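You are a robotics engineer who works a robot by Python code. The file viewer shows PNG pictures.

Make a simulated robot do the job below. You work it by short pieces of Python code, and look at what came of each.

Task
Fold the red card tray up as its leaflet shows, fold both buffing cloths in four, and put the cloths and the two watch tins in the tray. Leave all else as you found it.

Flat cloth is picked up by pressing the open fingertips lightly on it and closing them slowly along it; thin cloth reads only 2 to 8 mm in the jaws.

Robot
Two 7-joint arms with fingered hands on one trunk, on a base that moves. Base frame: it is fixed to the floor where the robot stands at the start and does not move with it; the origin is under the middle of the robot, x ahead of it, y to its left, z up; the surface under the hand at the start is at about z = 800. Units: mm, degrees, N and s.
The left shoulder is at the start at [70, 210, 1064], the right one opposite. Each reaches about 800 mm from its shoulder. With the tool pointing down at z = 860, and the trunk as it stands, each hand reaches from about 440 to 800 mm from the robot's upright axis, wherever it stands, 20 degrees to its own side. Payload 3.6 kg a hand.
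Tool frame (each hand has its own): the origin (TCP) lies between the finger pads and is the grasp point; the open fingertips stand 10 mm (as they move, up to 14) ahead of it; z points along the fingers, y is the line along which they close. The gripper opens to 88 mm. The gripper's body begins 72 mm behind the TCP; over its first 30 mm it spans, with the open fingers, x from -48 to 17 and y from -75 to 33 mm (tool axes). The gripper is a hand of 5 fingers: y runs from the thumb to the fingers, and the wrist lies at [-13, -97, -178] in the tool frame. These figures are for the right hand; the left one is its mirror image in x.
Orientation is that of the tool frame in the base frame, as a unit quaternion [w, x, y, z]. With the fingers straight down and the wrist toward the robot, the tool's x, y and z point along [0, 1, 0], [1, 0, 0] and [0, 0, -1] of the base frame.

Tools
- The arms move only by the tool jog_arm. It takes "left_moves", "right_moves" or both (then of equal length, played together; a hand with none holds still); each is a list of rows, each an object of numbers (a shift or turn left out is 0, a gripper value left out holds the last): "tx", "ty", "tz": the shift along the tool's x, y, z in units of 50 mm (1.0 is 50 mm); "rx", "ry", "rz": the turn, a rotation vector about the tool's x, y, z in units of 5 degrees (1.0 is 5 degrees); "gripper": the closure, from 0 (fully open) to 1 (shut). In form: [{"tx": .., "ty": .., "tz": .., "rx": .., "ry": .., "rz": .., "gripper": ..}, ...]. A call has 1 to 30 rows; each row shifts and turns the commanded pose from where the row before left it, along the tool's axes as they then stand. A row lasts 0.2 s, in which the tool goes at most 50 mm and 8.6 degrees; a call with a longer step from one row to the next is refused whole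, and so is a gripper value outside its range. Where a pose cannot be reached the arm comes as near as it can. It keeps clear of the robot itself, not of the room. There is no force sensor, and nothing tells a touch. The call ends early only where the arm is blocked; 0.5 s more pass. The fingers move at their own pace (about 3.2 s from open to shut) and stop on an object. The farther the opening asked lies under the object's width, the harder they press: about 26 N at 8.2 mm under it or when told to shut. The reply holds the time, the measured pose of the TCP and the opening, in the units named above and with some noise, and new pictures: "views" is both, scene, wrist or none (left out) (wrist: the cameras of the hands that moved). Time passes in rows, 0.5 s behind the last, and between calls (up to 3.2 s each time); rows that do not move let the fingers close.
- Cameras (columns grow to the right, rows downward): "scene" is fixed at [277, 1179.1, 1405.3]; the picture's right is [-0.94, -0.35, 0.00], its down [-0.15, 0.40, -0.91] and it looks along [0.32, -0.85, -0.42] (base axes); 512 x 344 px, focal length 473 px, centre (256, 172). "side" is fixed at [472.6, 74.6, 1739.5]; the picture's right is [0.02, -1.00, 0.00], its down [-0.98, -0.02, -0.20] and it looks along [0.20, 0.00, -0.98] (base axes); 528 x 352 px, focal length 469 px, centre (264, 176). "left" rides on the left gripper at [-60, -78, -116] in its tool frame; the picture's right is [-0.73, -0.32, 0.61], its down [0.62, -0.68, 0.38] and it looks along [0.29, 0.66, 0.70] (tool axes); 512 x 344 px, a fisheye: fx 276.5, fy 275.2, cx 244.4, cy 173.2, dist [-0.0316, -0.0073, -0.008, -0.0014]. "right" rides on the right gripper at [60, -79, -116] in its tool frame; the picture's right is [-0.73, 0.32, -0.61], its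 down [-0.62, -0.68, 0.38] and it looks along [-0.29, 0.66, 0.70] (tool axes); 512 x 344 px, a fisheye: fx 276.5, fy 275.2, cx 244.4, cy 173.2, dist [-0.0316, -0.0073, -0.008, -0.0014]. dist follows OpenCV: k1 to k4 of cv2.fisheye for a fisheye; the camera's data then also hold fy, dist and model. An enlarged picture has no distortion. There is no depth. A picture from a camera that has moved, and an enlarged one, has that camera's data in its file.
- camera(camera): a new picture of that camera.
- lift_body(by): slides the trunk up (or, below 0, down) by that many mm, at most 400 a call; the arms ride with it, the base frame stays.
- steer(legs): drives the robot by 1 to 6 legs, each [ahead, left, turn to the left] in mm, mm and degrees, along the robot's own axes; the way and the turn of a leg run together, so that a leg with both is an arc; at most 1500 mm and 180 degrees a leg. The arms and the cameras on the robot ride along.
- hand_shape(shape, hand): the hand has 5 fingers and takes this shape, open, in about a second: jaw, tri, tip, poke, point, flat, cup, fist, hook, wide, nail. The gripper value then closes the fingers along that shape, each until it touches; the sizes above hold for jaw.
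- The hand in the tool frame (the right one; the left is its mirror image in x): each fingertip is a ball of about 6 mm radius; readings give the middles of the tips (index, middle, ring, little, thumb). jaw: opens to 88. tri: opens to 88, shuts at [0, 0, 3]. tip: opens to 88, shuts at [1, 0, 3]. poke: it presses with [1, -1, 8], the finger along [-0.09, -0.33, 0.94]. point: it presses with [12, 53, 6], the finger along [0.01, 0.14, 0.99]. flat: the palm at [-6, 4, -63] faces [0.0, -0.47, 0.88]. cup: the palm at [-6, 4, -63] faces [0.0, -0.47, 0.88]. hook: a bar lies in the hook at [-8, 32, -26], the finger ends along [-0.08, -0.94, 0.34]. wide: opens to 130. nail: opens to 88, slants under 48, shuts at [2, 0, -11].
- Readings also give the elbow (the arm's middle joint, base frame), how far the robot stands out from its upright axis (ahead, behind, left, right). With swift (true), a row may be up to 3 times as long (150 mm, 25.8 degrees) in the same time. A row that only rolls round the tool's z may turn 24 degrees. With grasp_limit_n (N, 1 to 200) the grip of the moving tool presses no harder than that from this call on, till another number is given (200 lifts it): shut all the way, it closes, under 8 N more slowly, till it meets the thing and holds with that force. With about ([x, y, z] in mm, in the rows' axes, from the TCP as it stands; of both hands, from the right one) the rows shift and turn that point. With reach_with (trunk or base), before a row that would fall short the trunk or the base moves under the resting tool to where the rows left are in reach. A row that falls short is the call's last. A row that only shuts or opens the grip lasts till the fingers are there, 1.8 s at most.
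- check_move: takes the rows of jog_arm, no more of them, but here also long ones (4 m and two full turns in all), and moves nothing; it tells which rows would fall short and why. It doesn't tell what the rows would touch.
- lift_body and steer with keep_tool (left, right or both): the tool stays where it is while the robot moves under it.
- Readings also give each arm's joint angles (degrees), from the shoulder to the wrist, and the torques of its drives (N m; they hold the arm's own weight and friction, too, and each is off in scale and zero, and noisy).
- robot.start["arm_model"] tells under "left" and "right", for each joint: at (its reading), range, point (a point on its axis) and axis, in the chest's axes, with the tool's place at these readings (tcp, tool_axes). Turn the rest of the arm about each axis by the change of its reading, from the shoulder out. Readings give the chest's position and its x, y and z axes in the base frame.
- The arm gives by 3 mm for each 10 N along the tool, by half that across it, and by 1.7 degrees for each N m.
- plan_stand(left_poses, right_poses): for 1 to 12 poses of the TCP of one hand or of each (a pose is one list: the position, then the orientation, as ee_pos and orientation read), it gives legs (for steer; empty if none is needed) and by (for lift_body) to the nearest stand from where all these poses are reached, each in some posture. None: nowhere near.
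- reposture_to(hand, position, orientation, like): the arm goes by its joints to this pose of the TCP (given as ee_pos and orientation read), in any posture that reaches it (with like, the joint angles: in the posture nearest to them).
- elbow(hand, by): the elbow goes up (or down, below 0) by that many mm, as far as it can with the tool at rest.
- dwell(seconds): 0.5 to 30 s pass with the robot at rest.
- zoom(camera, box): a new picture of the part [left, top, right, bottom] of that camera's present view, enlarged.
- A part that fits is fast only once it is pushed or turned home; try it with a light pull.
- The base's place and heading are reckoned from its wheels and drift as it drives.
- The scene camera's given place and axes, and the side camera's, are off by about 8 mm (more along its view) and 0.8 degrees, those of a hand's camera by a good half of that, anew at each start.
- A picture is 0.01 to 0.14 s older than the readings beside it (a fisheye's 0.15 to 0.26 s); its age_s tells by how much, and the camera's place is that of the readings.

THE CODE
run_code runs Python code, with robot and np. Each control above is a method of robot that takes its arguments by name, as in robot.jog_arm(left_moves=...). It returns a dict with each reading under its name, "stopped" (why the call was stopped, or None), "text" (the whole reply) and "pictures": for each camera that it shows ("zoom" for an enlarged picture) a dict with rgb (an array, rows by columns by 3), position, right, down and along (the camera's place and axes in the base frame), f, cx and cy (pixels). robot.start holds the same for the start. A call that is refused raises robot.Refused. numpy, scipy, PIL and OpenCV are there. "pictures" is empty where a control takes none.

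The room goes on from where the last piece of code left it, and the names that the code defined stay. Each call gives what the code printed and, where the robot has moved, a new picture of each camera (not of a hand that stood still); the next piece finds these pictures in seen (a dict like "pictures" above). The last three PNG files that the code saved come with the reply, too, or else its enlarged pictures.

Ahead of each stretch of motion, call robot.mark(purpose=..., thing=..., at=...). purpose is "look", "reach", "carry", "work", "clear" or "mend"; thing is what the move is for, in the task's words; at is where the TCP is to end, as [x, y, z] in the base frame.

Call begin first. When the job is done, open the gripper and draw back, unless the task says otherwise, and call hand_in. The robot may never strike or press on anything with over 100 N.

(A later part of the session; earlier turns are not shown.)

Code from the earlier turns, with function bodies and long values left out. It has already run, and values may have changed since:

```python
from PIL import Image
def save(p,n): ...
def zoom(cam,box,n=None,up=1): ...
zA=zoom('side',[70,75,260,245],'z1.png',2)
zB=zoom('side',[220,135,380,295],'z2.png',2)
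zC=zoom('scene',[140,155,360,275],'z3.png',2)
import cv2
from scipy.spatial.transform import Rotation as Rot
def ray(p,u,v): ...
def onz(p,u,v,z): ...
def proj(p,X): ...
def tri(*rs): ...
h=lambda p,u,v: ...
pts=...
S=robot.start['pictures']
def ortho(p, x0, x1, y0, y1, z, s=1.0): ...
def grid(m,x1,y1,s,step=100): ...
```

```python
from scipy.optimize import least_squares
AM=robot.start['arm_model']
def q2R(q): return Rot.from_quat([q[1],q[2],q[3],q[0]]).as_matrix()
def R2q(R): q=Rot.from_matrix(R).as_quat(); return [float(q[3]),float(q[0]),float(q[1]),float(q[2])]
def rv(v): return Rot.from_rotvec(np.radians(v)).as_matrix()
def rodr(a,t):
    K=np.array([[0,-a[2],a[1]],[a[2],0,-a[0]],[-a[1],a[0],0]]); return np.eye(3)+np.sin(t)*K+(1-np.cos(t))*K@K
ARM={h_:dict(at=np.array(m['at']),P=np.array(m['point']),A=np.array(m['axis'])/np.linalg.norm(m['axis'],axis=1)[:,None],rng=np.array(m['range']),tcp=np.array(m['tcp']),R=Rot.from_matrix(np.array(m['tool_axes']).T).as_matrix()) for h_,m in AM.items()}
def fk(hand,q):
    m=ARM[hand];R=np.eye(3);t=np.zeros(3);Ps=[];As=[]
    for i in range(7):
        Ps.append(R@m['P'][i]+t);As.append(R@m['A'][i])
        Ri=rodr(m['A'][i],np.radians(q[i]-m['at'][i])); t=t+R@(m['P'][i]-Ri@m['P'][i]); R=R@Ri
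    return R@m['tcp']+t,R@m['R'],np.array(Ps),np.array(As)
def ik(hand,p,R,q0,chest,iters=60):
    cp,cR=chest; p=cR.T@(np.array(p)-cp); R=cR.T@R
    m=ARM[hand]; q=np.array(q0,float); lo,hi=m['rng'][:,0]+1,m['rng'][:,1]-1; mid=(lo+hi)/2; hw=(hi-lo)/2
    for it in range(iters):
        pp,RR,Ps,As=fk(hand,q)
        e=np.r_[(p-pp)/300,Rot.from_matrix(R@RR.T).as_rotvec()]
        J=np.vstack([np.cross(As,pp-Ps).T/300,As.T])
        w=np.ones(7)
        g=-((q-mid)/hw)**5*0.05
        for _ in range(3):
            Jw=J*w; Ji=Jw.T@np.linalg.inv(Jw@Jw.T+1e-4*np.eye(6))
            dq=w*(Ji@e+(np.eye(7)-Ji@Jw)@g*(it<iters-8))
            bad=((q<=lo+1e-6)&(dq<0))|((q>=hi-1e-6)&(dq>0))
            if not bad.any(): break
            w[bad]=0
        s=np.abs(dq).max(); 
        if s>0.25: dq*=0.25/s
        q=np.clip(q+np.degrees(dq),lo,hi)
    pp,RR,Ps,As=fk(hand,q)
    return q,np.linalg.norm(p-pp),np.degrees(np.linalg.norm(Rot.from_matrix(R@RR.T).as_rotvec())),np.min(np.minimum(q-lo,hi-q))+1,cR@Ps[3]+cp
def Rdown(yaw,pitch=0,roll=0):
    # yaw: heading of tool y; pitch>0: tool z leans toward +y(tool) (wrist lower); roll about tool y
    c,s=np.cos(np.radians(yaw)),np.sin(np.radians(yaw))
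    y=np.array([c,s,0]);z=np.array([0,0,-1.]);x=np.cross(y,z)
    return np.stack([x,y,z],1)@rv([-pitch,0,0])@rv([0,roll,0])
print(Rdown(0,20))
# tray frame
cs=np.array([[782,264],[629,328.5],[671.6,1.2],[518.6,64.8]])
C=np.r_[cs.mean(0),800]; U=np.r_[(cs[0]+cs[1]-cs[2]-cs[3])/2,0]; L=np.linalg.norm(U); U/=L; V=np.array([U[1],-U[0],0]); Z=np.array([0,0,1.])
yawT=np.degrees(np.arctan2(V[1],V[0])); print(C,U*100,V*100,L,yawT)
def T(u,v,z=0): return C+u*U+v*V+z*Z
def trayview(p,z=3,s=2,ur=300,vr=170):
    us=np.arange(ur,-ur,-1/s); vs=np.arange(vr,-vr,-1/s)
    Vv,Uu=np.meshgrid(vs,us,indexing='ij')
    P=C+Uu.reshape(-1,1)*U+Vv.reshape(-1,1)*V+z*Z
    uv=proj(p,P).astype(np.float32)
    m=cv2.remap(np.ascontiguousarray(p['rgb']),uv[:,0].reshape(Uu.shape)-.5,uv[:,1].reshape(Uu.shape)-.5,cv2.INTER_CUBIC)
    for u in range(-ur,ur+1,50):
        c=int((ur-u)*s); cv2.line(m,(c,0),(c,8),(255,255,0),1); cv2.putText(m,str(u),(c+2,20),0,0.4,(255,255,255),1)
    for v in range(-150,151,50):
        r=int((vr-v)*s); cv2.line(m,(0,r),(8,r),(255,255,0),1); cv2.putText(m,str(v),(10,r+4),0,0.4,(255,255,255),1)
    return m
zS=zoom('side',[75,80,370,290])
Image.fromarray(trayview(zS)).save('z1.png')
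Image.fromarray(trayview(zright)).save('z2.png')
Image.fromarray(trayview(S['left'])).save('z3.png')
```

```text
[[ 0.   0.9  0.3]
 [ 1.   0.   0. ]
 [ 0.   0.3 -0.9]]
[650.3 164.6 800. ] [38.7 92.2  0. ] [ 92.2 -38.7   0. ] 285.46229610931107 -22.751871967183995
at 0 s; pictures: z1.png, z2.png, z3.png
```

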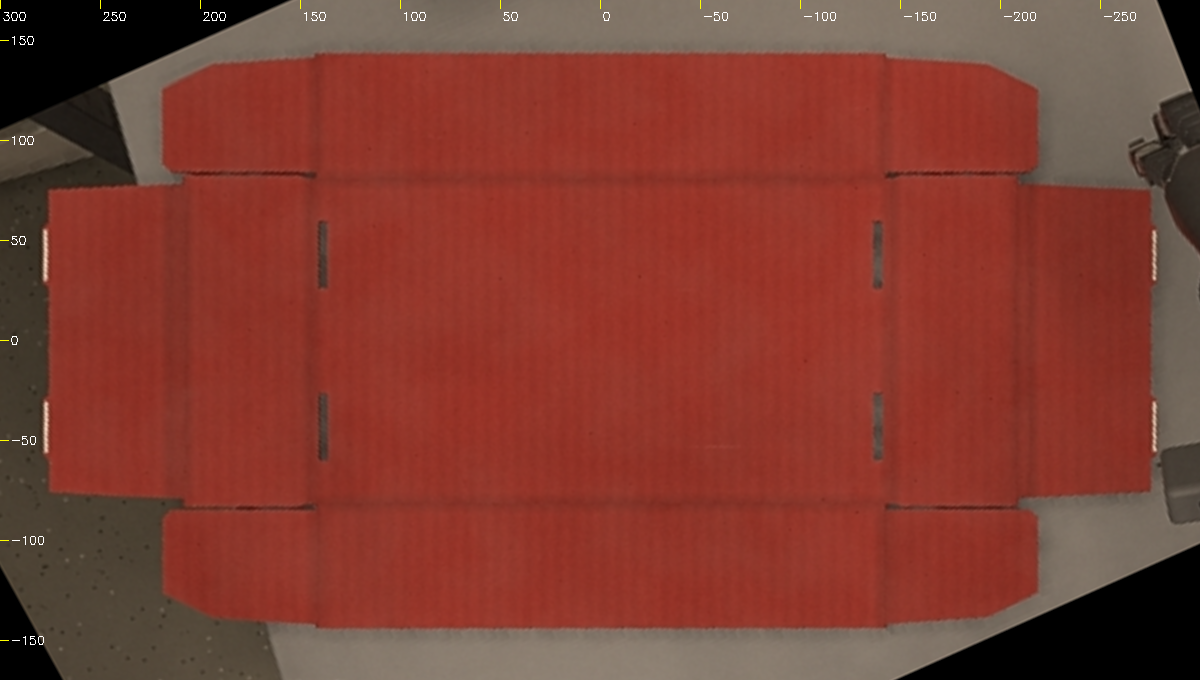

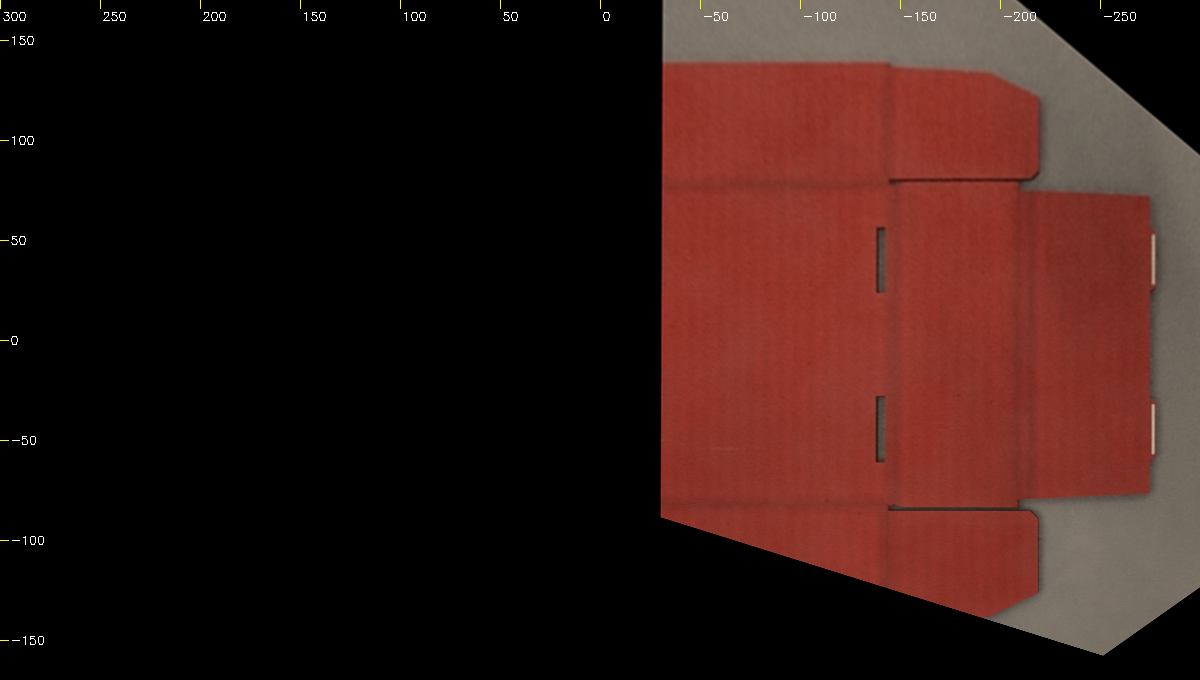

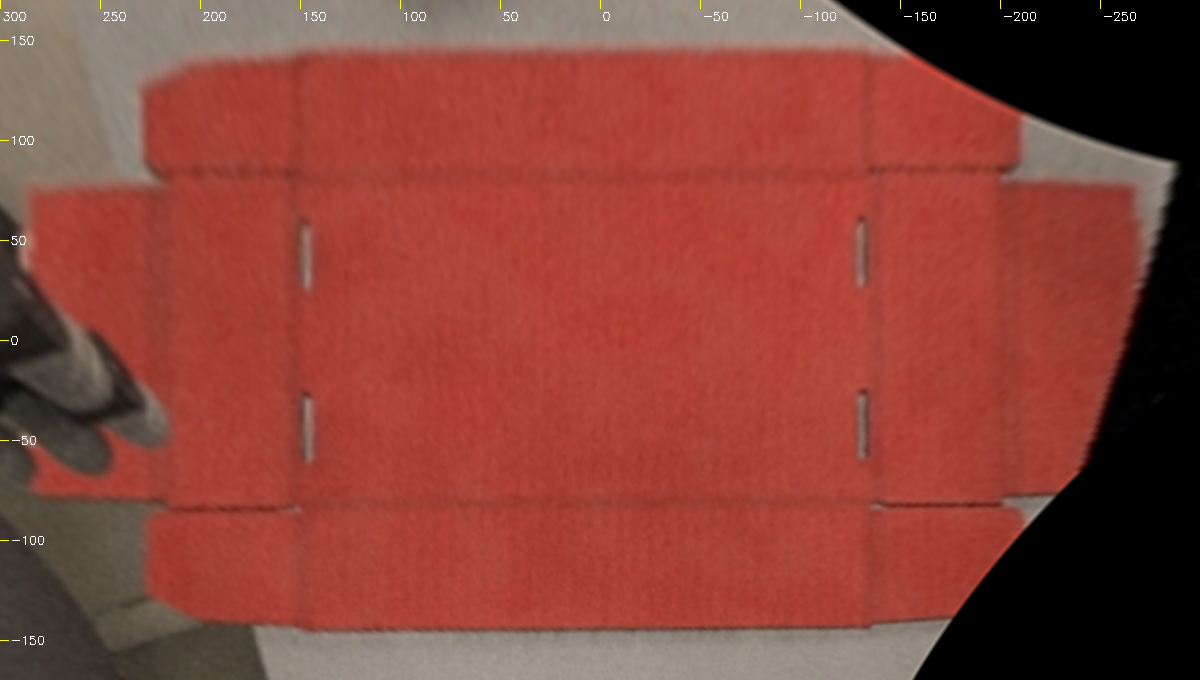

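```python
def chest_at(x,y,th,z=1064):
    R=rv([0,0,th]); return (np.array([x,y,z])+R@np.array([7.,-1.5,0]),R)
q0={'left':ARM['left']['at'],'right':ARM['right']['at']}
seeds={'left':[q0['left'],[95,37,88,106,119,-60,109],[40,60,50,100,90,-50,60],[60,50,60,90,100,-60,90]],
       'right':[q0['right'],[-16,113,-21,123,-82,54,-50],[40,60,-50,100,-90,50,-60]]}
def bestik(hand,p,R,ch):
    rs=[ik(hand,p,R,s,ch,40) for s in seeds[hand][:2]]
    return max(rs,key=lambda r:r[3]-5*r[1]-5*r[2])
poses=[('left','nearW',T(50,-125,0),Rdown(yawT)),('left','farW',T(30,125,0),Rdown(yawT)),('left','farEar',T(200,110,35),Rdown(yawT-20)),('left','nearEar',T(200,-110,35),Rdown(yawT-20)),
('left','flap0',T(310,0,0),Rdown(yawT-90,20)),('left','flap1',T(140,0,30),Rdown(yawT-90)),('left','hold',T(60,0,12),Rdown(yawT-70)),
('right','hold',T(-70,0,12),Rdown(yawT+70)),('right','flap0',T(-260,0,0),Rdown(yawT+90)),('right','flap1',T(-140,0,30),Rdown(yawT+90)),('right','nearEar',T(-200,-110,35),Rdown(yawT+20)),('right','farEar',T(-200,110,35),Rdown(yawT+20))]
import time
for st in [(150,130,-10,1064),(150,200,-23,1064),(150,200,-23,1150),(140,260,-23,1150)]:
    ch=chest_at(*st); print(st)
    for hd,n,p,R in poses:
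        q,ep,er,mg,el=bestik(hd,p,R,ch); print('  ',hd,n,q.round(),round(ep),round(er),'mg',round(mg),el.round())
```

```text
(150, 130, -10, 1064)
   left nearW [-48. 133.  15. 143.  22. -44. 110.] 14 1 mg 1 [ 472.  506. 1190.]
   left farW [ 56.  32. -56.  91.  40. -73.  35.] 0 0 mg 8 [516. 420. 924.]
   left farEar [ 61.  47. -50.  74.  76. -65. -16.] 0 0 mg 16 [499. 491. 971.]
   left nearEar [-22.  76.  20. 122.  82. -58.  -7.] 0 0 mg 22 [313. 617. 995.]
   left flap0 [ -65.  121.   33.   66.  163.  -80. -122.] 86 13 mg 1 [ 465.  546. 1115.]
   left flap1 [ -65.  137.   34.   78.  162.  -63. -106.] 0 0 mg 1 [ 514.  477. 1143.]
   left hold [-65. 134.  39.  98. 149. -37. -74.] 0 0 mg 1 [ 508.  487. 1141.]
   right hold [  89.   25. -102.  107. -116.   46. -144.] 0 0 mg 28 [ 455. -243. 1052.]
   right flap0 [-53. 146.  22. 118.  -5.  12.  94.] 0 0 mg 1 [ 377. -293. 1199.]
   right flap1 [-65. 146.  50. 115. -71.  21. 167.] 24 2 mg 1 [ 405. -286. 1160.]
   right nearEar [ 110.   20. -119.  143. -129.   80.  -57.] 18 2 mg 1 [ 451. -223. 1151.]
   right farEar [  92.   39. -103.  109. -128.   65. -105.] 0 0 mg 16 [ 410. -304. 1069.]
(150, 200, -23, 1064)
   left nearW [-50. 134.  16. 143.  26. -51. 118.] 39 3 mg 1 [ 554.  488. 1185.]
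   left farW [ 50.  39. -50.  98.  36. -77.  44.] 0 0 mg 4 [558. 446. 918.]
   left farEar [-54. 127.  23.  88. 125. -21. -12.] 0 0 mg 12 [ 550.  515. 1158.]
   left nearEar [-38.  59.  43. 134.  72. -69.   1.] 0 0 mg 10 [340. 641. 939.]
   left flap0 [  98.   70. -131.   60.  163.  -80. -120.] 31 8 mg 1 [ 527.  570. 1065.]
   left flap1 [-60. 119.  38.  92. 146. -58. -90.] 0 0 mg 6 [ 542.  543. 1126.]
   left hold [-61. 121.  38. 107. 132. -32. -55.] 0 0 mg 5 [ 549.  530. 1130.]
   right hold [  88.   18. -102.   97. -102.   42. -166.] 0 0 mg 6 [ 387. -202. 1050.]
   right flap0 [-65. 146.  39. 103. -26.  28. 105.] 6 0 mg 1 [ 303. -266. 1156.]
   right flap1 [-65. 146.  52. 112. -51.  25. 138.] 64 5 mg 1 [ 305. -263. 1161.]
   right nearEar [ 104.   31. -115.  143. -136.   74.  -77.] 0 0 mg 1 [ 332. -255. 1117.]
   right farEar [  91.   28. -100.   95. -121.   57. -122.] 0 0 mg 24 [ 349. -247. 1063.]
(150, 200, -23, 1150)
   left nearW [  96.   60. -146.  142.    7.  -68.  112.] 0 0 mg 1 [ 556.  533. 1144.]
   left farW [ 38.  34. -44.  91.  26. -69.  39.] 0 0 mg 12 [526. 432. 954.]
   left farEar [-65. 134.  18.  84. 163.  -8. -46.] 3 0 mg 1 [ 577.  478. 1219.]
   left nearEar [-38.  54.  28. 128.  61. -58.  -4.] 0 0 mg 16 [ 322.  631. 1002.]
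   left flap0 [  75.   64. -115.   49.  163.  -80. -128.] 32 7 mg 1 [ 540.  547. 1098.]
   left flap1 [ -65.  128.   24.   90.  163.  -45. -108.] 9 1 mg 1 [ 566.  505. 1210.]
   left hold [-65. 133.  23. 104. 163. -17. -85.] 12 1 mg 1 [ 576.  481. 1219.]
   right hold [  84.   14. -112.   91. -107.   31. -164.] 0 0 mg 8 [ 394. -186. 1106.]
   right flap0 [ 104.   29. -146.  108. -115.    2. -171.] 34 10 mg 1 [ 336. -254. 1193.]
   right flap1 [ 108.    8. -146.   93. -163.  -16. -103.] 5 2 mg 1 [ 400. -164. 1223.]
   right nearEar [  81.   33. -115.  136. -155.   77.  -83.] 0 0 mg 4 [ 326. -261. 1098.]
   right farEar [  81.   26. -102.   90. -132.   51. -119.] 0 0 mg 30 [ 352. -237. 1098.]
(140, 260, -23, 1150)
   left nearW [-65. 146.  21. 139.  16. -58. 136.] 28 3 mg 1 [ 581.  476. 1236.]
   left farW [ 44.  24. -48.  80.  23. -69.  41.] 0 0 mg 12 [530. 436. 959.]
   left farEar [ 44.  48. -42.  79.  61. -57.  -2.] 0 0 mg 24 [ 529.  553. 1008.]
   left nearEar [-28.  74.   6. 129.  51. -47.  22.] 0 0 mg 15 [ 394.  699. 1064.]
   left flap0 [ -65.  110.   28.   79.  163.  -63. -120.] 87 12 mg 1 [ 510.  636. 1178.]
   left flap1 [ -65.  135.   26.   92.  163.  -39. -101.] 25 3 mg 1 [ 569.  532. 1222.]
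   left hold [-65. 143.  26. 103. 163. -13. -76.] 26 3 mg 1 [ 579.  488. 1234.]
   right hold [  89.   21. -117.   90. -100.   26. -171.] 26 5 mg 1 [ 364. -159. 1132.]
   right flap0 [-65. 146.  24. 100.   0.  25.  72.] 51 4 mg 1 [ 290. -210. 1237.]
   right flap1 [ 105.   16. -146.   90. -163.  -20. -110.] 13 6 mg 1 [ 371. -142. 1206.]
   right nearEar [  75.   47. -106.  135. -154.   70.  -98.] 0 0 mg 9 [ 247. -239. 1082.]
   right farEar [  81.   31. -101.   84. -125.   45. -130.] 0 0 mg 36 [ 326. -193. 1100.]
at 0 s; pictures: none, as the robot has not moved
```

```python
def brodr(a,t):
    K=np.array([[0,-a[2],a[1]],[a[2],0,-a[0]],[-a[1],a[0],0]]); return np.eye(3)+np.sin(t)[:,None,None]*K+(1-np.cos(t))[:,None,None]*(K@K)
def bfk(hand,q):
    m=ARM[hand];n=len(q);R=np.tile(np.eye(3),(n,1,1));t=np.zeros((n,3));Ps=[];As=[]
    for i in range(7):
        Ps.append(R@m['P'][i]+t);As.append(R@m['A'][i])
        Ri=brodr(m['A'][i],np.radians(q[:,i]-m['at'][i])); t=t+np.einsum('nij,nj->ni',R,m['P'][i]-Ri@m['P'][i]); R=R@Ri
    return R@m['tcp']+t,R@m['R'],np.stack(Ps,1),np.stack(As,1)
def bik(hand,p,R,q,iters=40):
    # p,R in chest frame, batched
    m=ARM[hand]; lo,hi=m['rng'][:,0]+1,m['rng'][:,1]-1; mid=(lo+hi)/2; hw=(hi-lo)/2; q=q.copy()
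    for it in range(iters):
        pp,RR,Ps,As=bfk(hand,q)
        e=np.concatenate([(p-pp)/300,Rot.from_matrix(R@RR.transpose(0,2,1)).as_rotvec()],1)
        J=np.concatenate([np.cross(As,pp[:,None]-Ps)/300,As],2).transpose(0,2,1)
        g=(np.exp(-(q-lo)/10)-np.exp(-(hi-q)/10))*0.3*(it<iters-5); w=np.ones_like(q)
        for _ in range(2):
            Jw=J*w[:,None]; Ji=Jw.transpose(0,2,1)@np.linalg.inv(Jw@Jw.transpose(0,2,1)+1e-3*np.eye(6))
            dq=w*(g+np.einsum('nij,nj->ni',Ji,e-np.einsum('nij,nj->ni',Jw,g)))
            w[((q<=lo+1e-6)&(dq<0))|((q>=hi-1e-6)&(dq>0))]=0
        dq*=np.minimum(1,0.4/np.maximum(np.abs(dq).max(1),1e-9))[:,None]
        q=np.clip(q+np.degrees(dq),lo,hi)
    pp,RR,Ps,As=bfk(hand,q)
    err=np.linalg.norm(p-pp,axis=1)+5*np.degrees(np.linalg.norm(Rot.from_matrix(R@RR.transpose(0,2,1)).as_rotvec(),axis=1))
    return q,np.where(err<3,np.minimum(q-lo,hi-q).min(1)+1,-err),Ps[:,3]
rng_=np.random.default_rng(0)
def seedset(hand,n=10):
    sg=np.array([1,1,-1,1,-1,-1,-1]) if hand=='right' else np.ones(7)
    b=np.array([[-16,113,22,123,83,-54,50],[90,37,90,106,119,-70,109],[40,50,-40,90,50,-65,30],[40,50,-40,90,120,-65,-60],[80,40,-95,100,120,-55,-110],[10,70,-10,100,90,-50,0],[10,70,-10,100,-90,50,150],[60,50,-70,100,-60,55,90]],float)
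    if hand=='right': b=b*sg; b=np.vstack([b,ARM['right']['at']])
    else: b=np.vstack([b,ARM['right']['at']*np.array([1,1,-1,1,-1,-1,-1])])
    return b
def feas(hand,PR,ch):
    sd=seedset(hand);k=len(sd);cp,cR=ch
    p=np.repeat(np.array([cR.T@(a-cp) for a,b in PR]),k,0);R=np.repeat(np.array([cR.T@b for a,b in PR]),k,0)
    q,mg,el=bik(hand,p,R,np.tile(sd,(len(PR),1)))
    mg=mg.reshape(-1,k);i=mg.argmax(1);ii=np.arange(len(PR))
    return mg[ii,i],q.reshape(-1,k,7)[ii,i],el.reshape(-1,k,3)[ii,i]@cR.T+cp
print(ARM['left']['rng'].T,ARM['right']['rng'].T)
xs=[300,380,460,540,620,700]; ys=[400,300,200,100,0,-100]
for cz in (1064,1200):
  for yaw in (30,0,-25,-50,-70,-90,-110):
    PR=[(np.array([x,y,820.]),Rdown(yaw)) for x in xs[::-1] for y in ys]
    mg,_,_=feas('left',PR,chest_at(0,0,0,cz))
    print('cz',cz,'yaw',yaw,' | '.join(' '.join('%3d'%v if v>0 else '  .' for v in r) for r in mg.reshape(6,6)))
```

```text
[[ -66.  -23. -147.    2. -164.  -81. -172.]
 [ 170.  147.  147.  144.  164.   81.  172.]] [[ -66.  -23. -147.    2. -164.  -81. -172.]
 [ 170.  147.  147.  144.  164.   81.  172.]]
cz 1064 yaw 30  27  20  22  18  11   . |  21  16  16  15  13   4 |  18  12  12  13  13   7 |  21  14   6  10  13   5 |   6   .   .   5  13   1 |   .   .   .   .   1   .
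cz 1064 yaw 0  38  35  35  31  24   . |  39  34  26  21  21  18 |  35  27  19  19  20  18 |  26  15  11  15  18  16 |  12   1   .   .  11  11 |   2   .   .   .   1   3
cz 1064 yaw -25  16  38  36  33  28   . |  37  38  35  34  35  24 |  39  39  34  30  26  24 |  35  22  15  16  21  22 |  21   7   .   .   8  20 |  10   .   .   .   .  12
cz 1064 yaw -50   .   8  28  33  25   . |  20  31  39  36  34  27 |  27  36  38  35  33  33 |  31  31  23  21  27  32 |  31  15   6   4  10  23 |  19   2   .   .   .  11
cz 1064 yaw -70   .   .   .   .   .   . |   .  16  25  31  35  24 |  13  24  32  39  37  33 |  17  27  31  29  33  34 |  26  23  13  11  15  26 |  26   9   .   .   1  13
cz 1064 yaw -90   .   .   .   .   .   . |   .   1  11  16  19   8 |   2  12  20  27  31  31 |   9  16  26  34  39  38 |  15  28  21  18  22  33 |  19  15   4   1   6  18
cz 1064 yaw -110   .   .   .   .   .   . |   .   .   .   1   .   . |   .   2  10  16  19  18 |   2   8  16  23  27  29 |   1  20  19  25  30  38 |  13  14  10   8  13  25
cz 1200 yaw 30  27  31  30  22   .   . |  30  14  10  18  14   . |  20  10  12  12  11   6 |  21   6   6   6   8   4 |  20   2   2   1   3   1 |  10   1   1   5   1   .
cz 1200 yaw 0   9  39  34  32  12   . |  40  32  24  18  16  13 |  50  35  22  13  11  14 |  38  28  15   7  12  12 |  25  14  10   3   6   7 |  16   4   .   3   8   3
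cz 1200 yaw -25   .  20  38  35  12   . |  42  39  37  32  29  19 |  41  41  44  33  25  23 |  46  34  28  24  16  14 |  33  20  13  14   6  12 |  23   9   2   2   6   6
cz 1200 yaw -50   .   .   .   .   .   . |  15  38  43  36  37  20 |  35  44  36  35  41  32 |  42  41  35  34  35  30 |  42  28  20  18  23  20 |  31  16   7   5  11  17
cz 1200 yaw -70   .   .   .   .   .   . |   .  17  30  37  33   7 |  19  33  43  39  35  31 |  29  41  40  35  35  36 |  35  35  26  23  28  36 |  38  22  12  10  14  24
cz 1200 yaw -90   .   .   .   .   .   . |   .   .   6  16   .   . |   2  17  27  33  37  26 |  15  27  36  40  37  34 |  22  33  33  30  34  34 |  29  27  18  15  19  30
cz 1200 yaw -110   .   .   .   .   .   . |   .   .   .   .   .   . |   .   5  14  19  21  15 |   6  15  23  29  33  30 |  12  21  30  37  37  35 |  16  26  23  21  26  35
at 0 s; pictures: none, as the robot has not moved
```

```python
CMD={}; LAST={}
def upd(r,sync=()):
    LAST.update({k:v for k,v in r.items() if k not in('pictures',)})
    for h_ in sync:
        CMD[h_]=[np.array(r[h_+'_ee_pos'],float),q2R(r[h_+'_orientation']),CMD.get(h_,[0,0,0.])[2]]
    return r
def chest(): return (np.array(LAST['chest position']),Rot.from_matrix(np.array(LAST['chest axes']).T).as_matrix())
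def meas(h_): return np.array(LAST[h_+'_ee_pos'],float),q2R(LAST[h_+'_orientation'])
def tips(h_):
    p,R=meas(h_); return p+np.array(LAST[h_+'_fingertips'])@R.T
def toT(P): P=np.array(P)-C; return np.stack([P@U,P@V,P@Z],-1)
def ang(R0,R1): return np.degrees(np.linalg.norm(Rot.from_matrix(R0.T@R1).as_rotvec()))
def W(p=None,R=None,g=None,v=40,n=None,w=8.0): return dict(p=p,R=R,g=g,v=v,n=n,w=w)
def dense(h_,wps,start=None):
    p,R,g=start or CMD[h_]; out=[]
    for w in wps:
        p1=p if w['p'] is None else np.array(w['p'],float); R1=R if w['R'] is None else w['R']; g1=g if w['g'] is None else w['g']
        n=int(max(w['n'] or 1,np.ceil(np.linalg.norm(p1-p)/w['v']-1e-6),np.ceil(ang(R,R1)/w['w']-1e-6)))
        d=Rot.from_matrix(R.T@R1).as_rotvec()
        for i in range(1,n+1):
            t=i/n; out.append([p+(p1-p)*t,R@Rot.from_rotvec(d*t).as_matrix(),g+(g1-g)*t])
        p,R,g=p1,R1,g1
    return out
def torows(st,ps):
    p,R,g=st; rows=[]
    for p1,R1,g1 in ps:
        t=R.T@(p1-p)/50; r=np.degrees(Rot.from_matrix(R.T@R1).as_rotvec())/5
        rows.append(dict(tx=float(t[0]),ty=float(t[1]),tz=float(t[2]),rx=float(r[0]),ry=float(r[1]),rz=float(r[2]),gripper=float(np.clip(g1,0,1)))); p,R=p1,R1
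    return rows
def status(hs=('left','right')):
    for h_ in hs:
        p,R=meas(h_); print(h_,'p',p,'T',toT(p),'dev',p-CMD[h_][0],'dang %.1f'%ang(R,CMD[h_][1]),'w',LAST[h_+'_grip_width'],'q',np.array(LAST[h_+'_joint angles']).round(),'el',LAST[h_+'_elbow'])
def prep(left,right):
    D={h_:dense(h_,w) for h_,w in(('left',left),('right',right)) if w}
    n=max(len(d) for d in D.values())
    for d in D.values(): d+= [d[-1]]*(n-len(d))
    return D,n
def check(left=None,right=None):
    D,n=prep(left,right); k=int(np.ceil(n/30))
    idx=list(range(n-1,-1,-k))[::-1]
    r=robot.check_move(**{h_+'_moves':torows(CMD[h_],[d[i] for i in idx]) for h_,d in D.items()}); print(n,'rows;',r['text']); return r
def go(left=None,right=None,quiet=False,**kw):
    D,n=prep(left,right)
    for a in range(0,n,30):
        r=robot.jog_arm(**{h_+'_moves':torows(CMD[h_],d[a:a+30]) for h_,d in D.items()},**kw); upd(r)
        for h_,d in D.items(): CMD[h_]=list(d[min(a+30,n)-1])
        if r['stopped']:
            print('STOPPED',r['stopped']); upd(r,D.keys()); status(D.keys()); raise RuntimeError('stopped')
    if not quiet: status(D.keys())
    return r
def mark(purpose,thing,at): robot.mark(purpose=purpose,thing=thing,at=[float(round(a,1)) for a in at])
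upd(robot.start,('left','right'))
mark('reach','red card tray',[610,-100,1025])
r=upd(robot.lift_body(by=90),('left','right'))
r=upd(robot.steer(legs=[[106,64,-6.5]]),('left','right')); print(r['text'])
```

```text
clock: 3.8
left_ee_pos: [614.8, 317.9, 1058.5]
left_orientation: [0.001, 0.745, 0.667, -0.001]
left_grip_width: 87.7
left_shape: jaw
left_fingertips: [[-4.5, 49.3, 2.0], [9.0, 50.8, 3.1], [23.0, 49.7, 0.0], [36.1, 47.6, -16.0], [0.7, -50.5, 1.4]]
left_joint angles: [-16.2, 113.4, 21.6, 123.0, 83.1, -54.2, 50.3]
left_joint torques: [7.55, 8.73, 5.97, -2.98, -0.28, 0.42, 0.11]
left_elbow: [296.0, 529.0, 1272.0]
right_ee_pos: [653.4, -101.3, 1025.2]
right_orientation: [0.001, 0.746, 0.666, -0.001]
right_grip_width: 87.7
right_shape: jaw
right_fingertips: [[5.5, 49.0, 1.5], [-8.8, 49.4, 2.6], [-23.1, 50.3, -0.2], [-36.1, 48.0, -16.2], [-0.1, -49.8, 1.0]]
right_joint angles: [95.9, 37.2, -88.1, 106.3, -118.8, 80.9, -109.1]
right_joint torques: [14.5, -0.07, 6.2, -2.26, -0.41, 0.0, 0.28]
right_elbow: [395.0, -348.0, 1181.0]
trunk travel left (down, up): [-689.0, 251.0]
robot x, y, heading: [114.2, 57.6, -6.6]
stands out: [620.0, 270.0, 560.0, 430.0]
chest position: [111.0, 59.4, 1152.8]
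chest axes: [[0.9937, -0.1124, -0.0019], [0.1124, 0.9937, -0.0005], [0.0019, 0.0003, 1.0]]
at 4 s; pictures: scene, right, left, side
```

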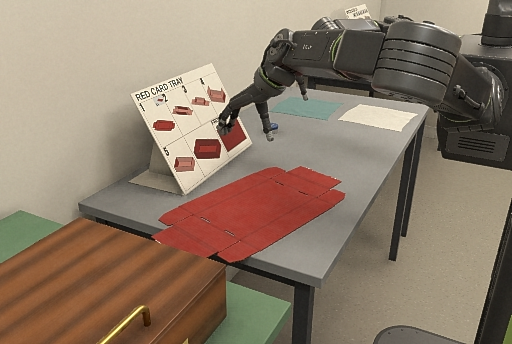

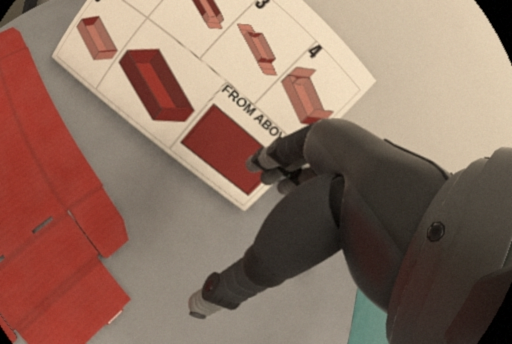

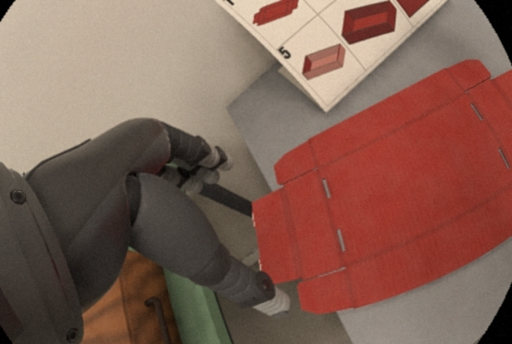

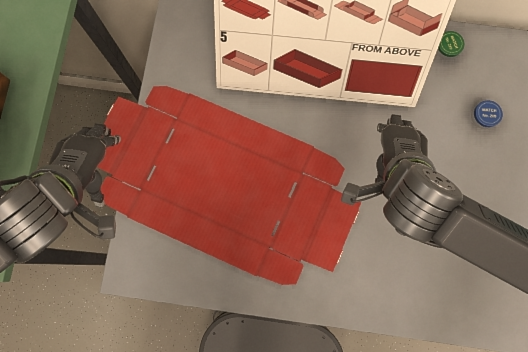

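```python
zcl=zoom('scene',[265,75,435,150],'z1.png',2)
P1={k:robot.camera(camera=k)['pictures'][k] for k in('left','right','side','scene')}
Image.fromarray(trayview(P1['left'])).save('z2.png')
Image.fromarray(trayview(P1['right'])).save('z3.png')
```

```text
at 4 s; pictures: z1.png, z2.png, z3.png
```

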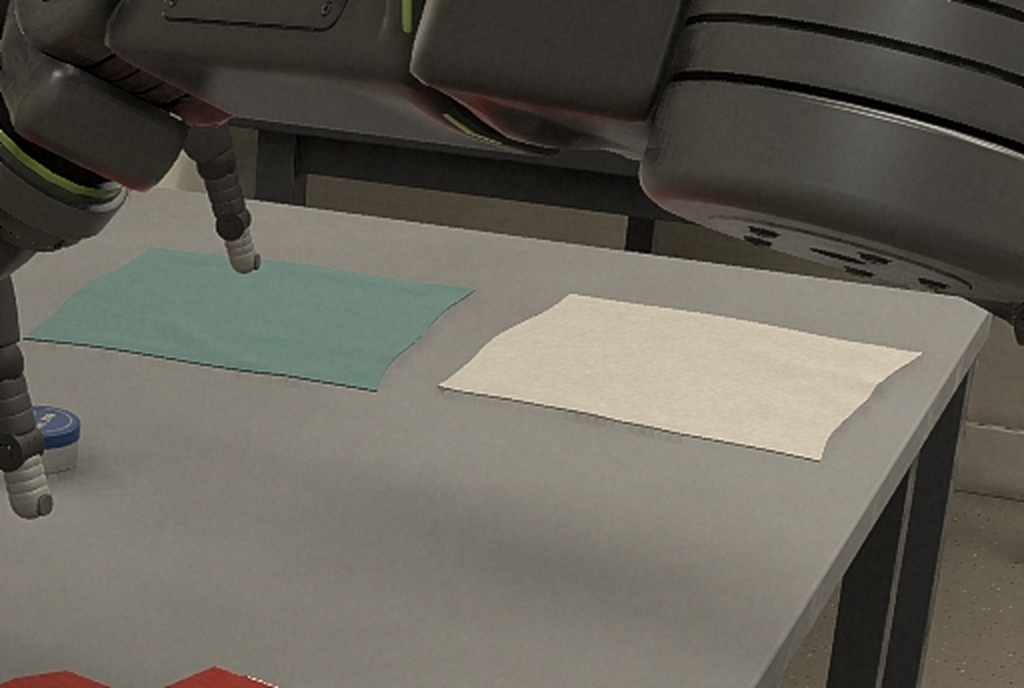

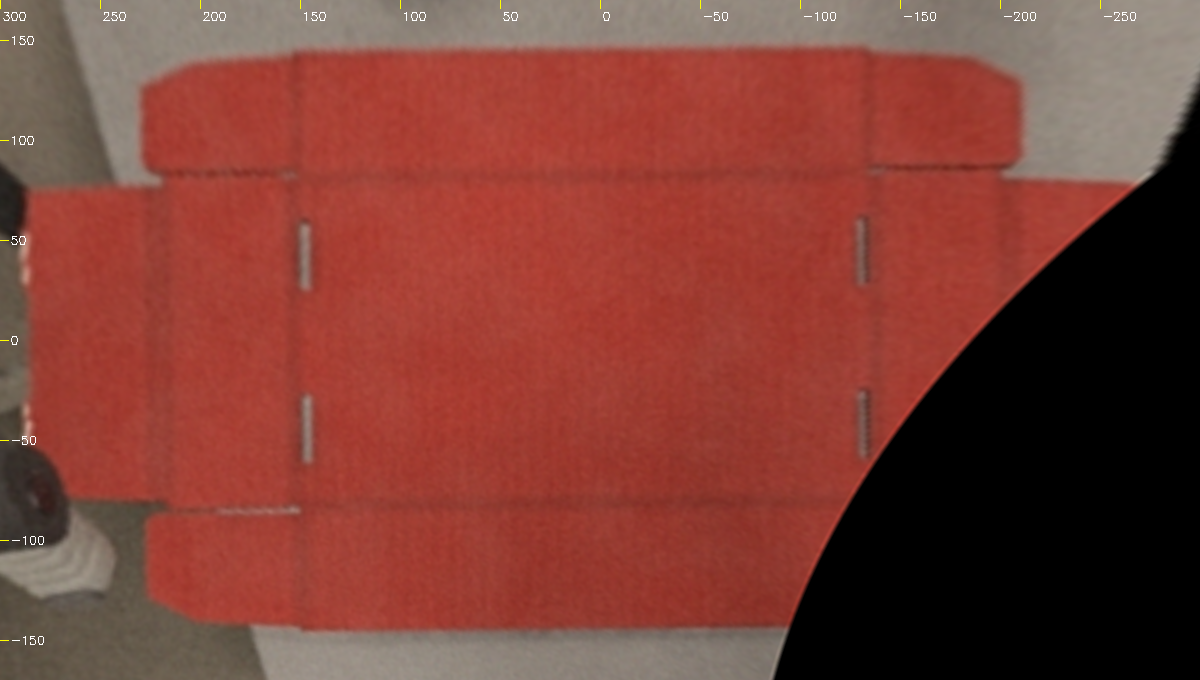

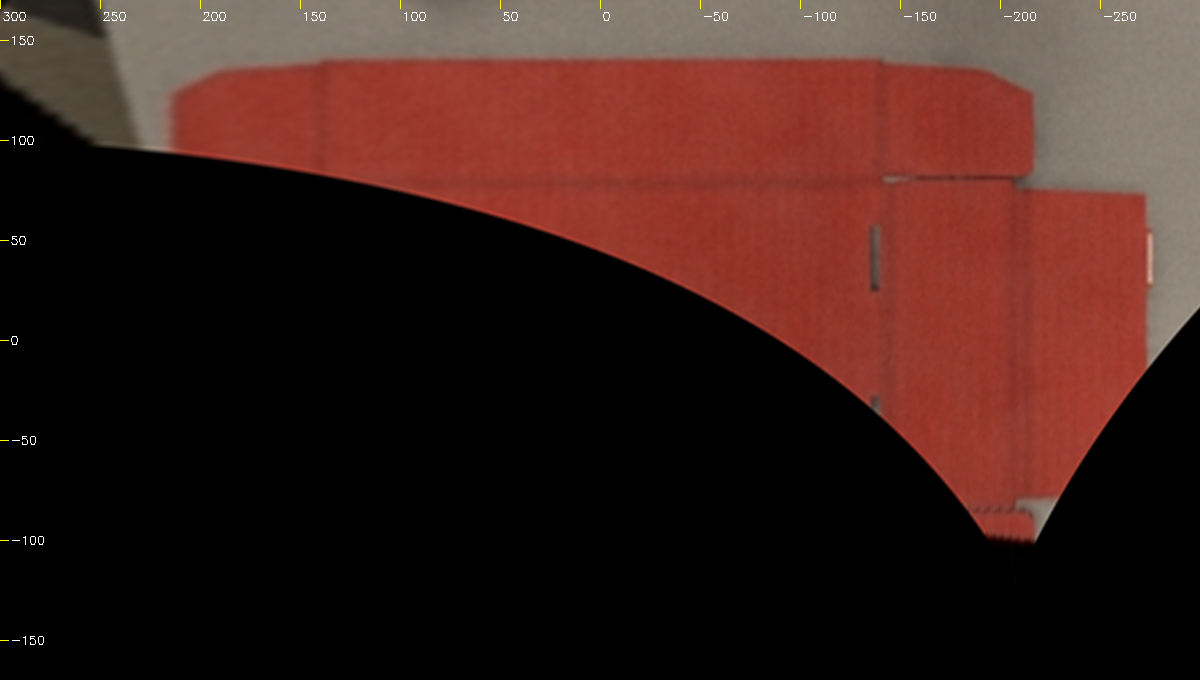

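```python
def allsol(hand,p,R,ch=None):
    cp,cR=ch or chest(); sd=np.vstack([LAST[hand+'_joint angles'],seedset(hand)])
    q,mg,el=bik(hand,np.tile(cR.T@(p-cp),(len(sd),1)),np.tile(cR.T@R,(len(sd),1,1)),sd,80)
    for a,b,c in zip(q,mg,el): print('  ',a.round(),'mg %.0f'%b,(cR@c+cp).round())
print('L near'); allsol('left',T(20,-125,0),Rdown(yawT))
print('R hold'); allsol('right',T(-75,-12,12),Rdown(55))
check(right=[W(T(-75,-12,60),Rdown(55)),W(T(-75,-12,12))],left=[W(T(20,-125,60),Rdown(yawT)),W(T(20,-125,0))]);
```

```text
L near
   [-65. 137.  15. 129.   0. -40. 123.] mg 1 [ 444.  436. 1225.]
   [-65. 137.  15. 129.   0. -40. 123.] mg 1 [ 444.  436. 1225.]
   [ 15.  64. -44. 129.  29. -58.  45.] mg 15 [ 291.  518. 1011.]
   [ 26.  68. -57. 129.  28. -55.  51.] mg 15 [ 307.  524. 1036.]
   [ 28.  68. -59. 129.  28. -55.  52.] mg 15 [ 310.  525. 1039.]
   [ 53.  71. -87. 129.  25. -51.  63.] mg 15 [ 335.  527. 1077.]
   [ 20.  66. -50. 129.  29. -57.  48.] mg 15 [ 299.  522. 1023.]
   [ -10.   14.    4.  128. -157.   80.  171.] mg -16 [189. 338. 855.]
   [ -10.   14.    4.  128. -157.   80.  171.] mg -16 [189. 338. 855.]
   [ 17.  65. -46. 129.  29. -58.  46.] mg 15 [ 294.  520. 1016.]
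R hold
   [  88.   10. -117.   87. -112.   28. -148.] mg 24 [ 455. -220. 1127.]
   [ -65.  146.   44.  120. -128.   14. -127.] mg -205 [ 385. -340. 1246.]
   [  88.   10. -117.   87. -112.   28. -148.] mg 24 [ 455. -220. 1127.]
   [  34.    1.  -44.   87. -146.   75.  167.] mg 5 [ 345. -162.  911.]
   [  34.    1.  -44.   87. -146.   75.  167.] mg 5 [ 345. -162.  911.]
   [  34.    1.  -44.   87. -146.   75.  167.] mg 5 [ 345. -162.  911.]
   [  34.    1.  -44.   87. -146.   75.  167.] mg 5 [ 345. -162.  911.]
   [ 67.  15. -90.  87.  58. -47.  16.] mg 34 [ 426. -240. 1035.]
   [ 63.  15. -85.  87.  57. -50.  13.] mg 31 [ 420. -239. 1020.]
   [  88.   10. -117.   87. -112.   28. -148.] mg 24 [ 455. -220. 1127.]
10 rows; every row is in reach
left fingertips at the last pose, as now bent (base frame): [[585.0, 208.0, 798.0], [592.0, 221.0, 797.0], [597.0, 234.0, 800.0], [600.0, 246.0, 816.0], [496.0, 251.0, 799.0]]
right fingertips at the last pose, as now bent (base frame): [[633.0, 143.0, 811.0], [645.0, 136.0, 810.0], [657.0, 128.0, 813.0], [666.0, 119.0, 829.0], [581.0, 59.0, 812.0]]
at 4 s; pictures: scene, side
```

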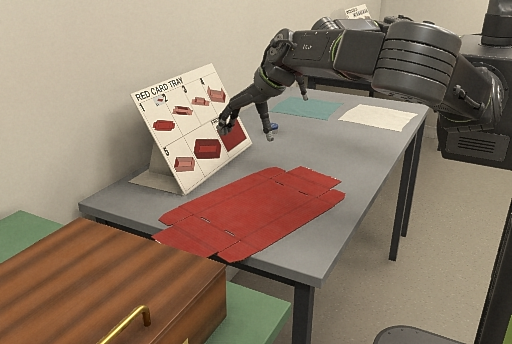

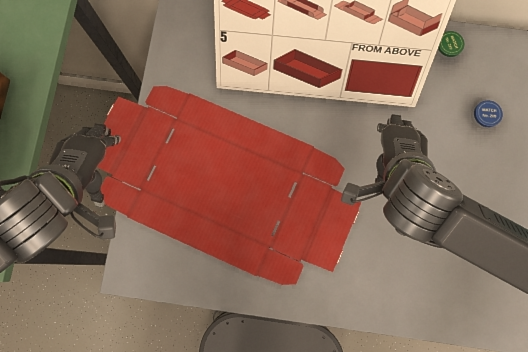

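```python
pL=T(25,-130,75); RL=Rdown(yawT)
mark('reach','red card tray: near long wall',T(25,-130,25))
upd(robot.hand_shape(shape='nail',hand='left')); print(LAST['left_fingertips'])
r=upd(robot.reposture_to(hand='left',position=pL.tolist(),orientation=R2q(RL),like=[30,68,-60,125,35,-58,45]),('left',)); print(r['stopped']); status()
RH=Rdown(55,-1.0)
go(left=[W(T(25,-130,25),RL,0.5,n=10)],right=[W(T(-90,-12,110),Rdown(35),n=6),W(T(-75,-12,22),RH,n=4)])
print(LAST['left_fingertips'])
zoom('left',[170,100,330,300],'z1.png',2)
uv=proj(P1['scene'],T(25,-130,25))[0]; zoom('scene',[uv[0]-43,uv[1]-35,uv[0]+43,uv[1]+22],'z2.png',2);
```

```text
[[-0.1, 48.4, 2.5], [6.9, -3.6, -35.2], [22.0, -7.2, -41.3], [31.1, -6.8, -47.8], [0.7, -50.5, 1.4]]
None
left p [540.5 238.  874.5] T [  25.2 -129.6   74.5] dev [0. 0. 0.] dang 0.0 w 85.9 q [ 31.  74. -50. 137.  41. -62.  49.] el [305.0, 539.0, 1071.0]
right p [ 654.1 -101.2 1024.7] T [-243.7  106.3  224.7] dev [ 0.7  0.1 -0.5] dang 0.1 w 87.7 q [  96.   37.  -88.  106. -119.   81. -109.] el [395.0, -348.0, 1181.0]
left p [540.4 238.7 825.5] T [  25.8 -130.    25.5] dev [0.3 0.7 0.5] dang 0.1 w 43.7 q [ 25.  71. -53. 133.  32. -57.  50.] el [302.0, 533.0, 1052.0]
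right p [610.  100.3 822.4] T [-74.9 -12.3  22.4] dev [-0.2  0.2  0.4] dang 0.2 w 87.7 q [  84.   13. -110.   88. -113.   35. -152.] el [451.0, -232.0, 1112.0]
[[-0.5, 28.4, -11.2], [6.8, -2.7, -39.6], [21.7, -6.0, -47.0], [30.2, -6.6, -51.9], [0.2, -28.5, -11.5]]
at 11 s; pictures: scene, right, left, side, z1.png, z2.png
```

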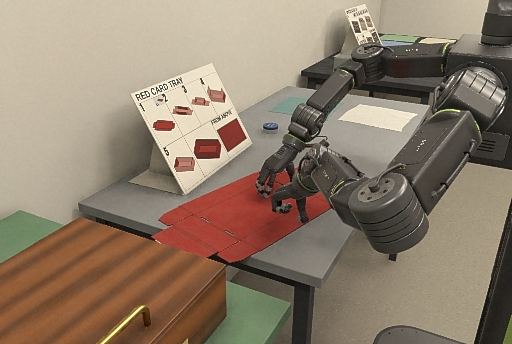

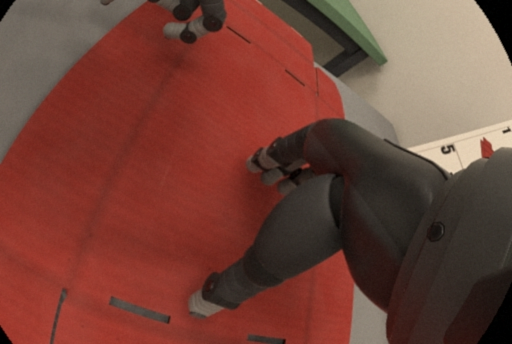

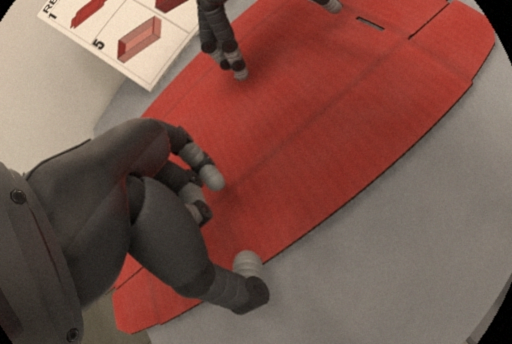

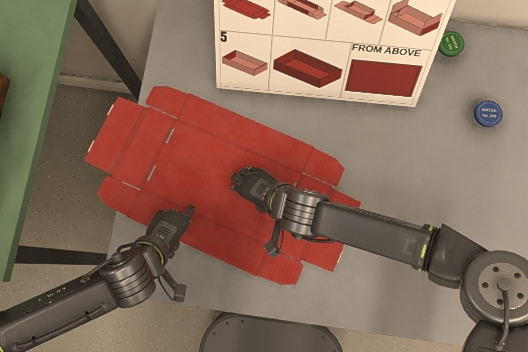

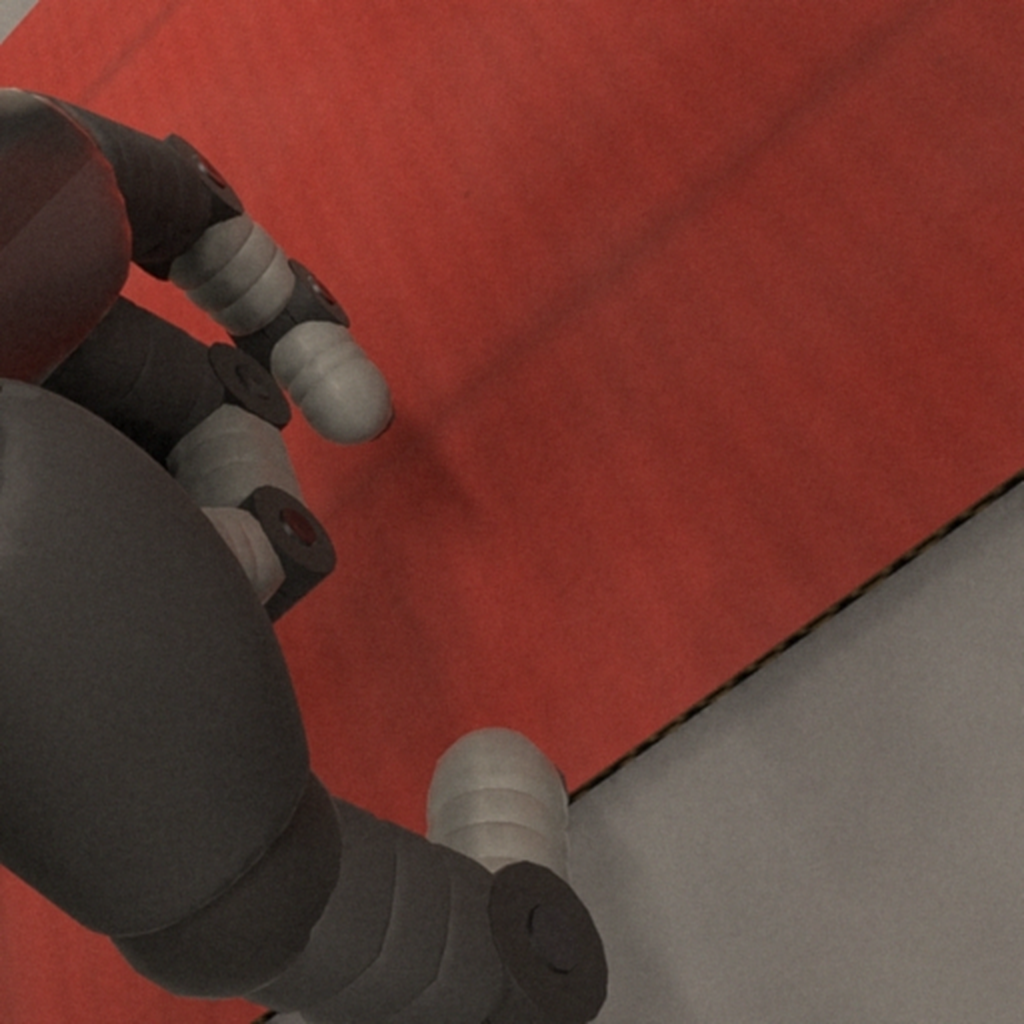

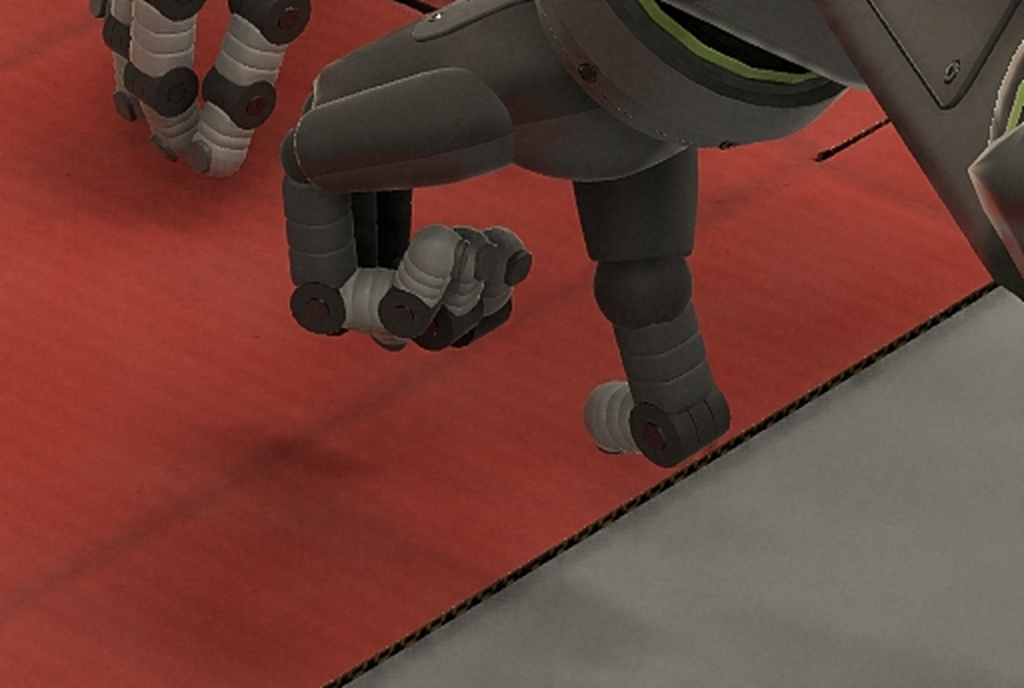

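```python
zl=zoom('left',[170,100,330,300]); zs=zoom('scene',[uv[0]-43,uv[1]-35,uv[0]+43,uv[1]+22])
tp=tips('left'); pl,Rl=meas('left')
print('wrist proj',proj(zl,tp)*2,'f',zl['f']); print('scene proj',proj(zs,tp)*2,zs['f'])
def intool(p,u,v,x,hand='left'):
    pl,Rl=meas(hand);o,d=ray(p,u/2,v/2); o=Rl.T@(o-pl); d=Rl.T@d; return o+d*(x-o[0])/d[0]
print('wrist: ball',intool(zl,497,792,0),'disc',intool(zl,550,937,-8),'index ball',intool(zl,345,398,0))
print('scene: ball',intool(zs,610,413,0),'disc',intool(zs,655,435,8),'nail',intool(zs,607,454,4),'discbottom',intool(zs,655,466,8))
zoom('scene',[uv[0]-20,uv[1]-15,uv[0]+25,uv[1]+15],'z1.png',2)
u2=proj(seen['right'],tp[4])[0]; print(u2); zoom('right',[70,0,240,70],'z2.png',2);
Image.fromarray(trayview(seen['left'])).save('z3.png')
```

```text
wrist proj [[367.1 397.2]
 [201.7 562.9]
 [ 42.6 661. ]
 [-59.1 705.9]
 [515.9 812.6]] f 635.5
scene proj [[404.6 322.4]
 [504.5 263.9]
 [469.8 263.7]
 [444.5 258.3]
 [623.6 421. ]] 2813.4
wrist: ball [  0.  -26.8 -13.8] disc [ -8.  -46.  -27.5] index ball [  0.   26.5 -15.5]
scene: ball [  0.  -24.9 -11.8] disc [  8.  -42.1 -17.3] nail [  4.  -27.6  -5.3] discbottom [  8.  -42.4 -10.5]
[110.  -11.2]
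at 11 s; pictures: z1.png, z2.png, z3.png
```

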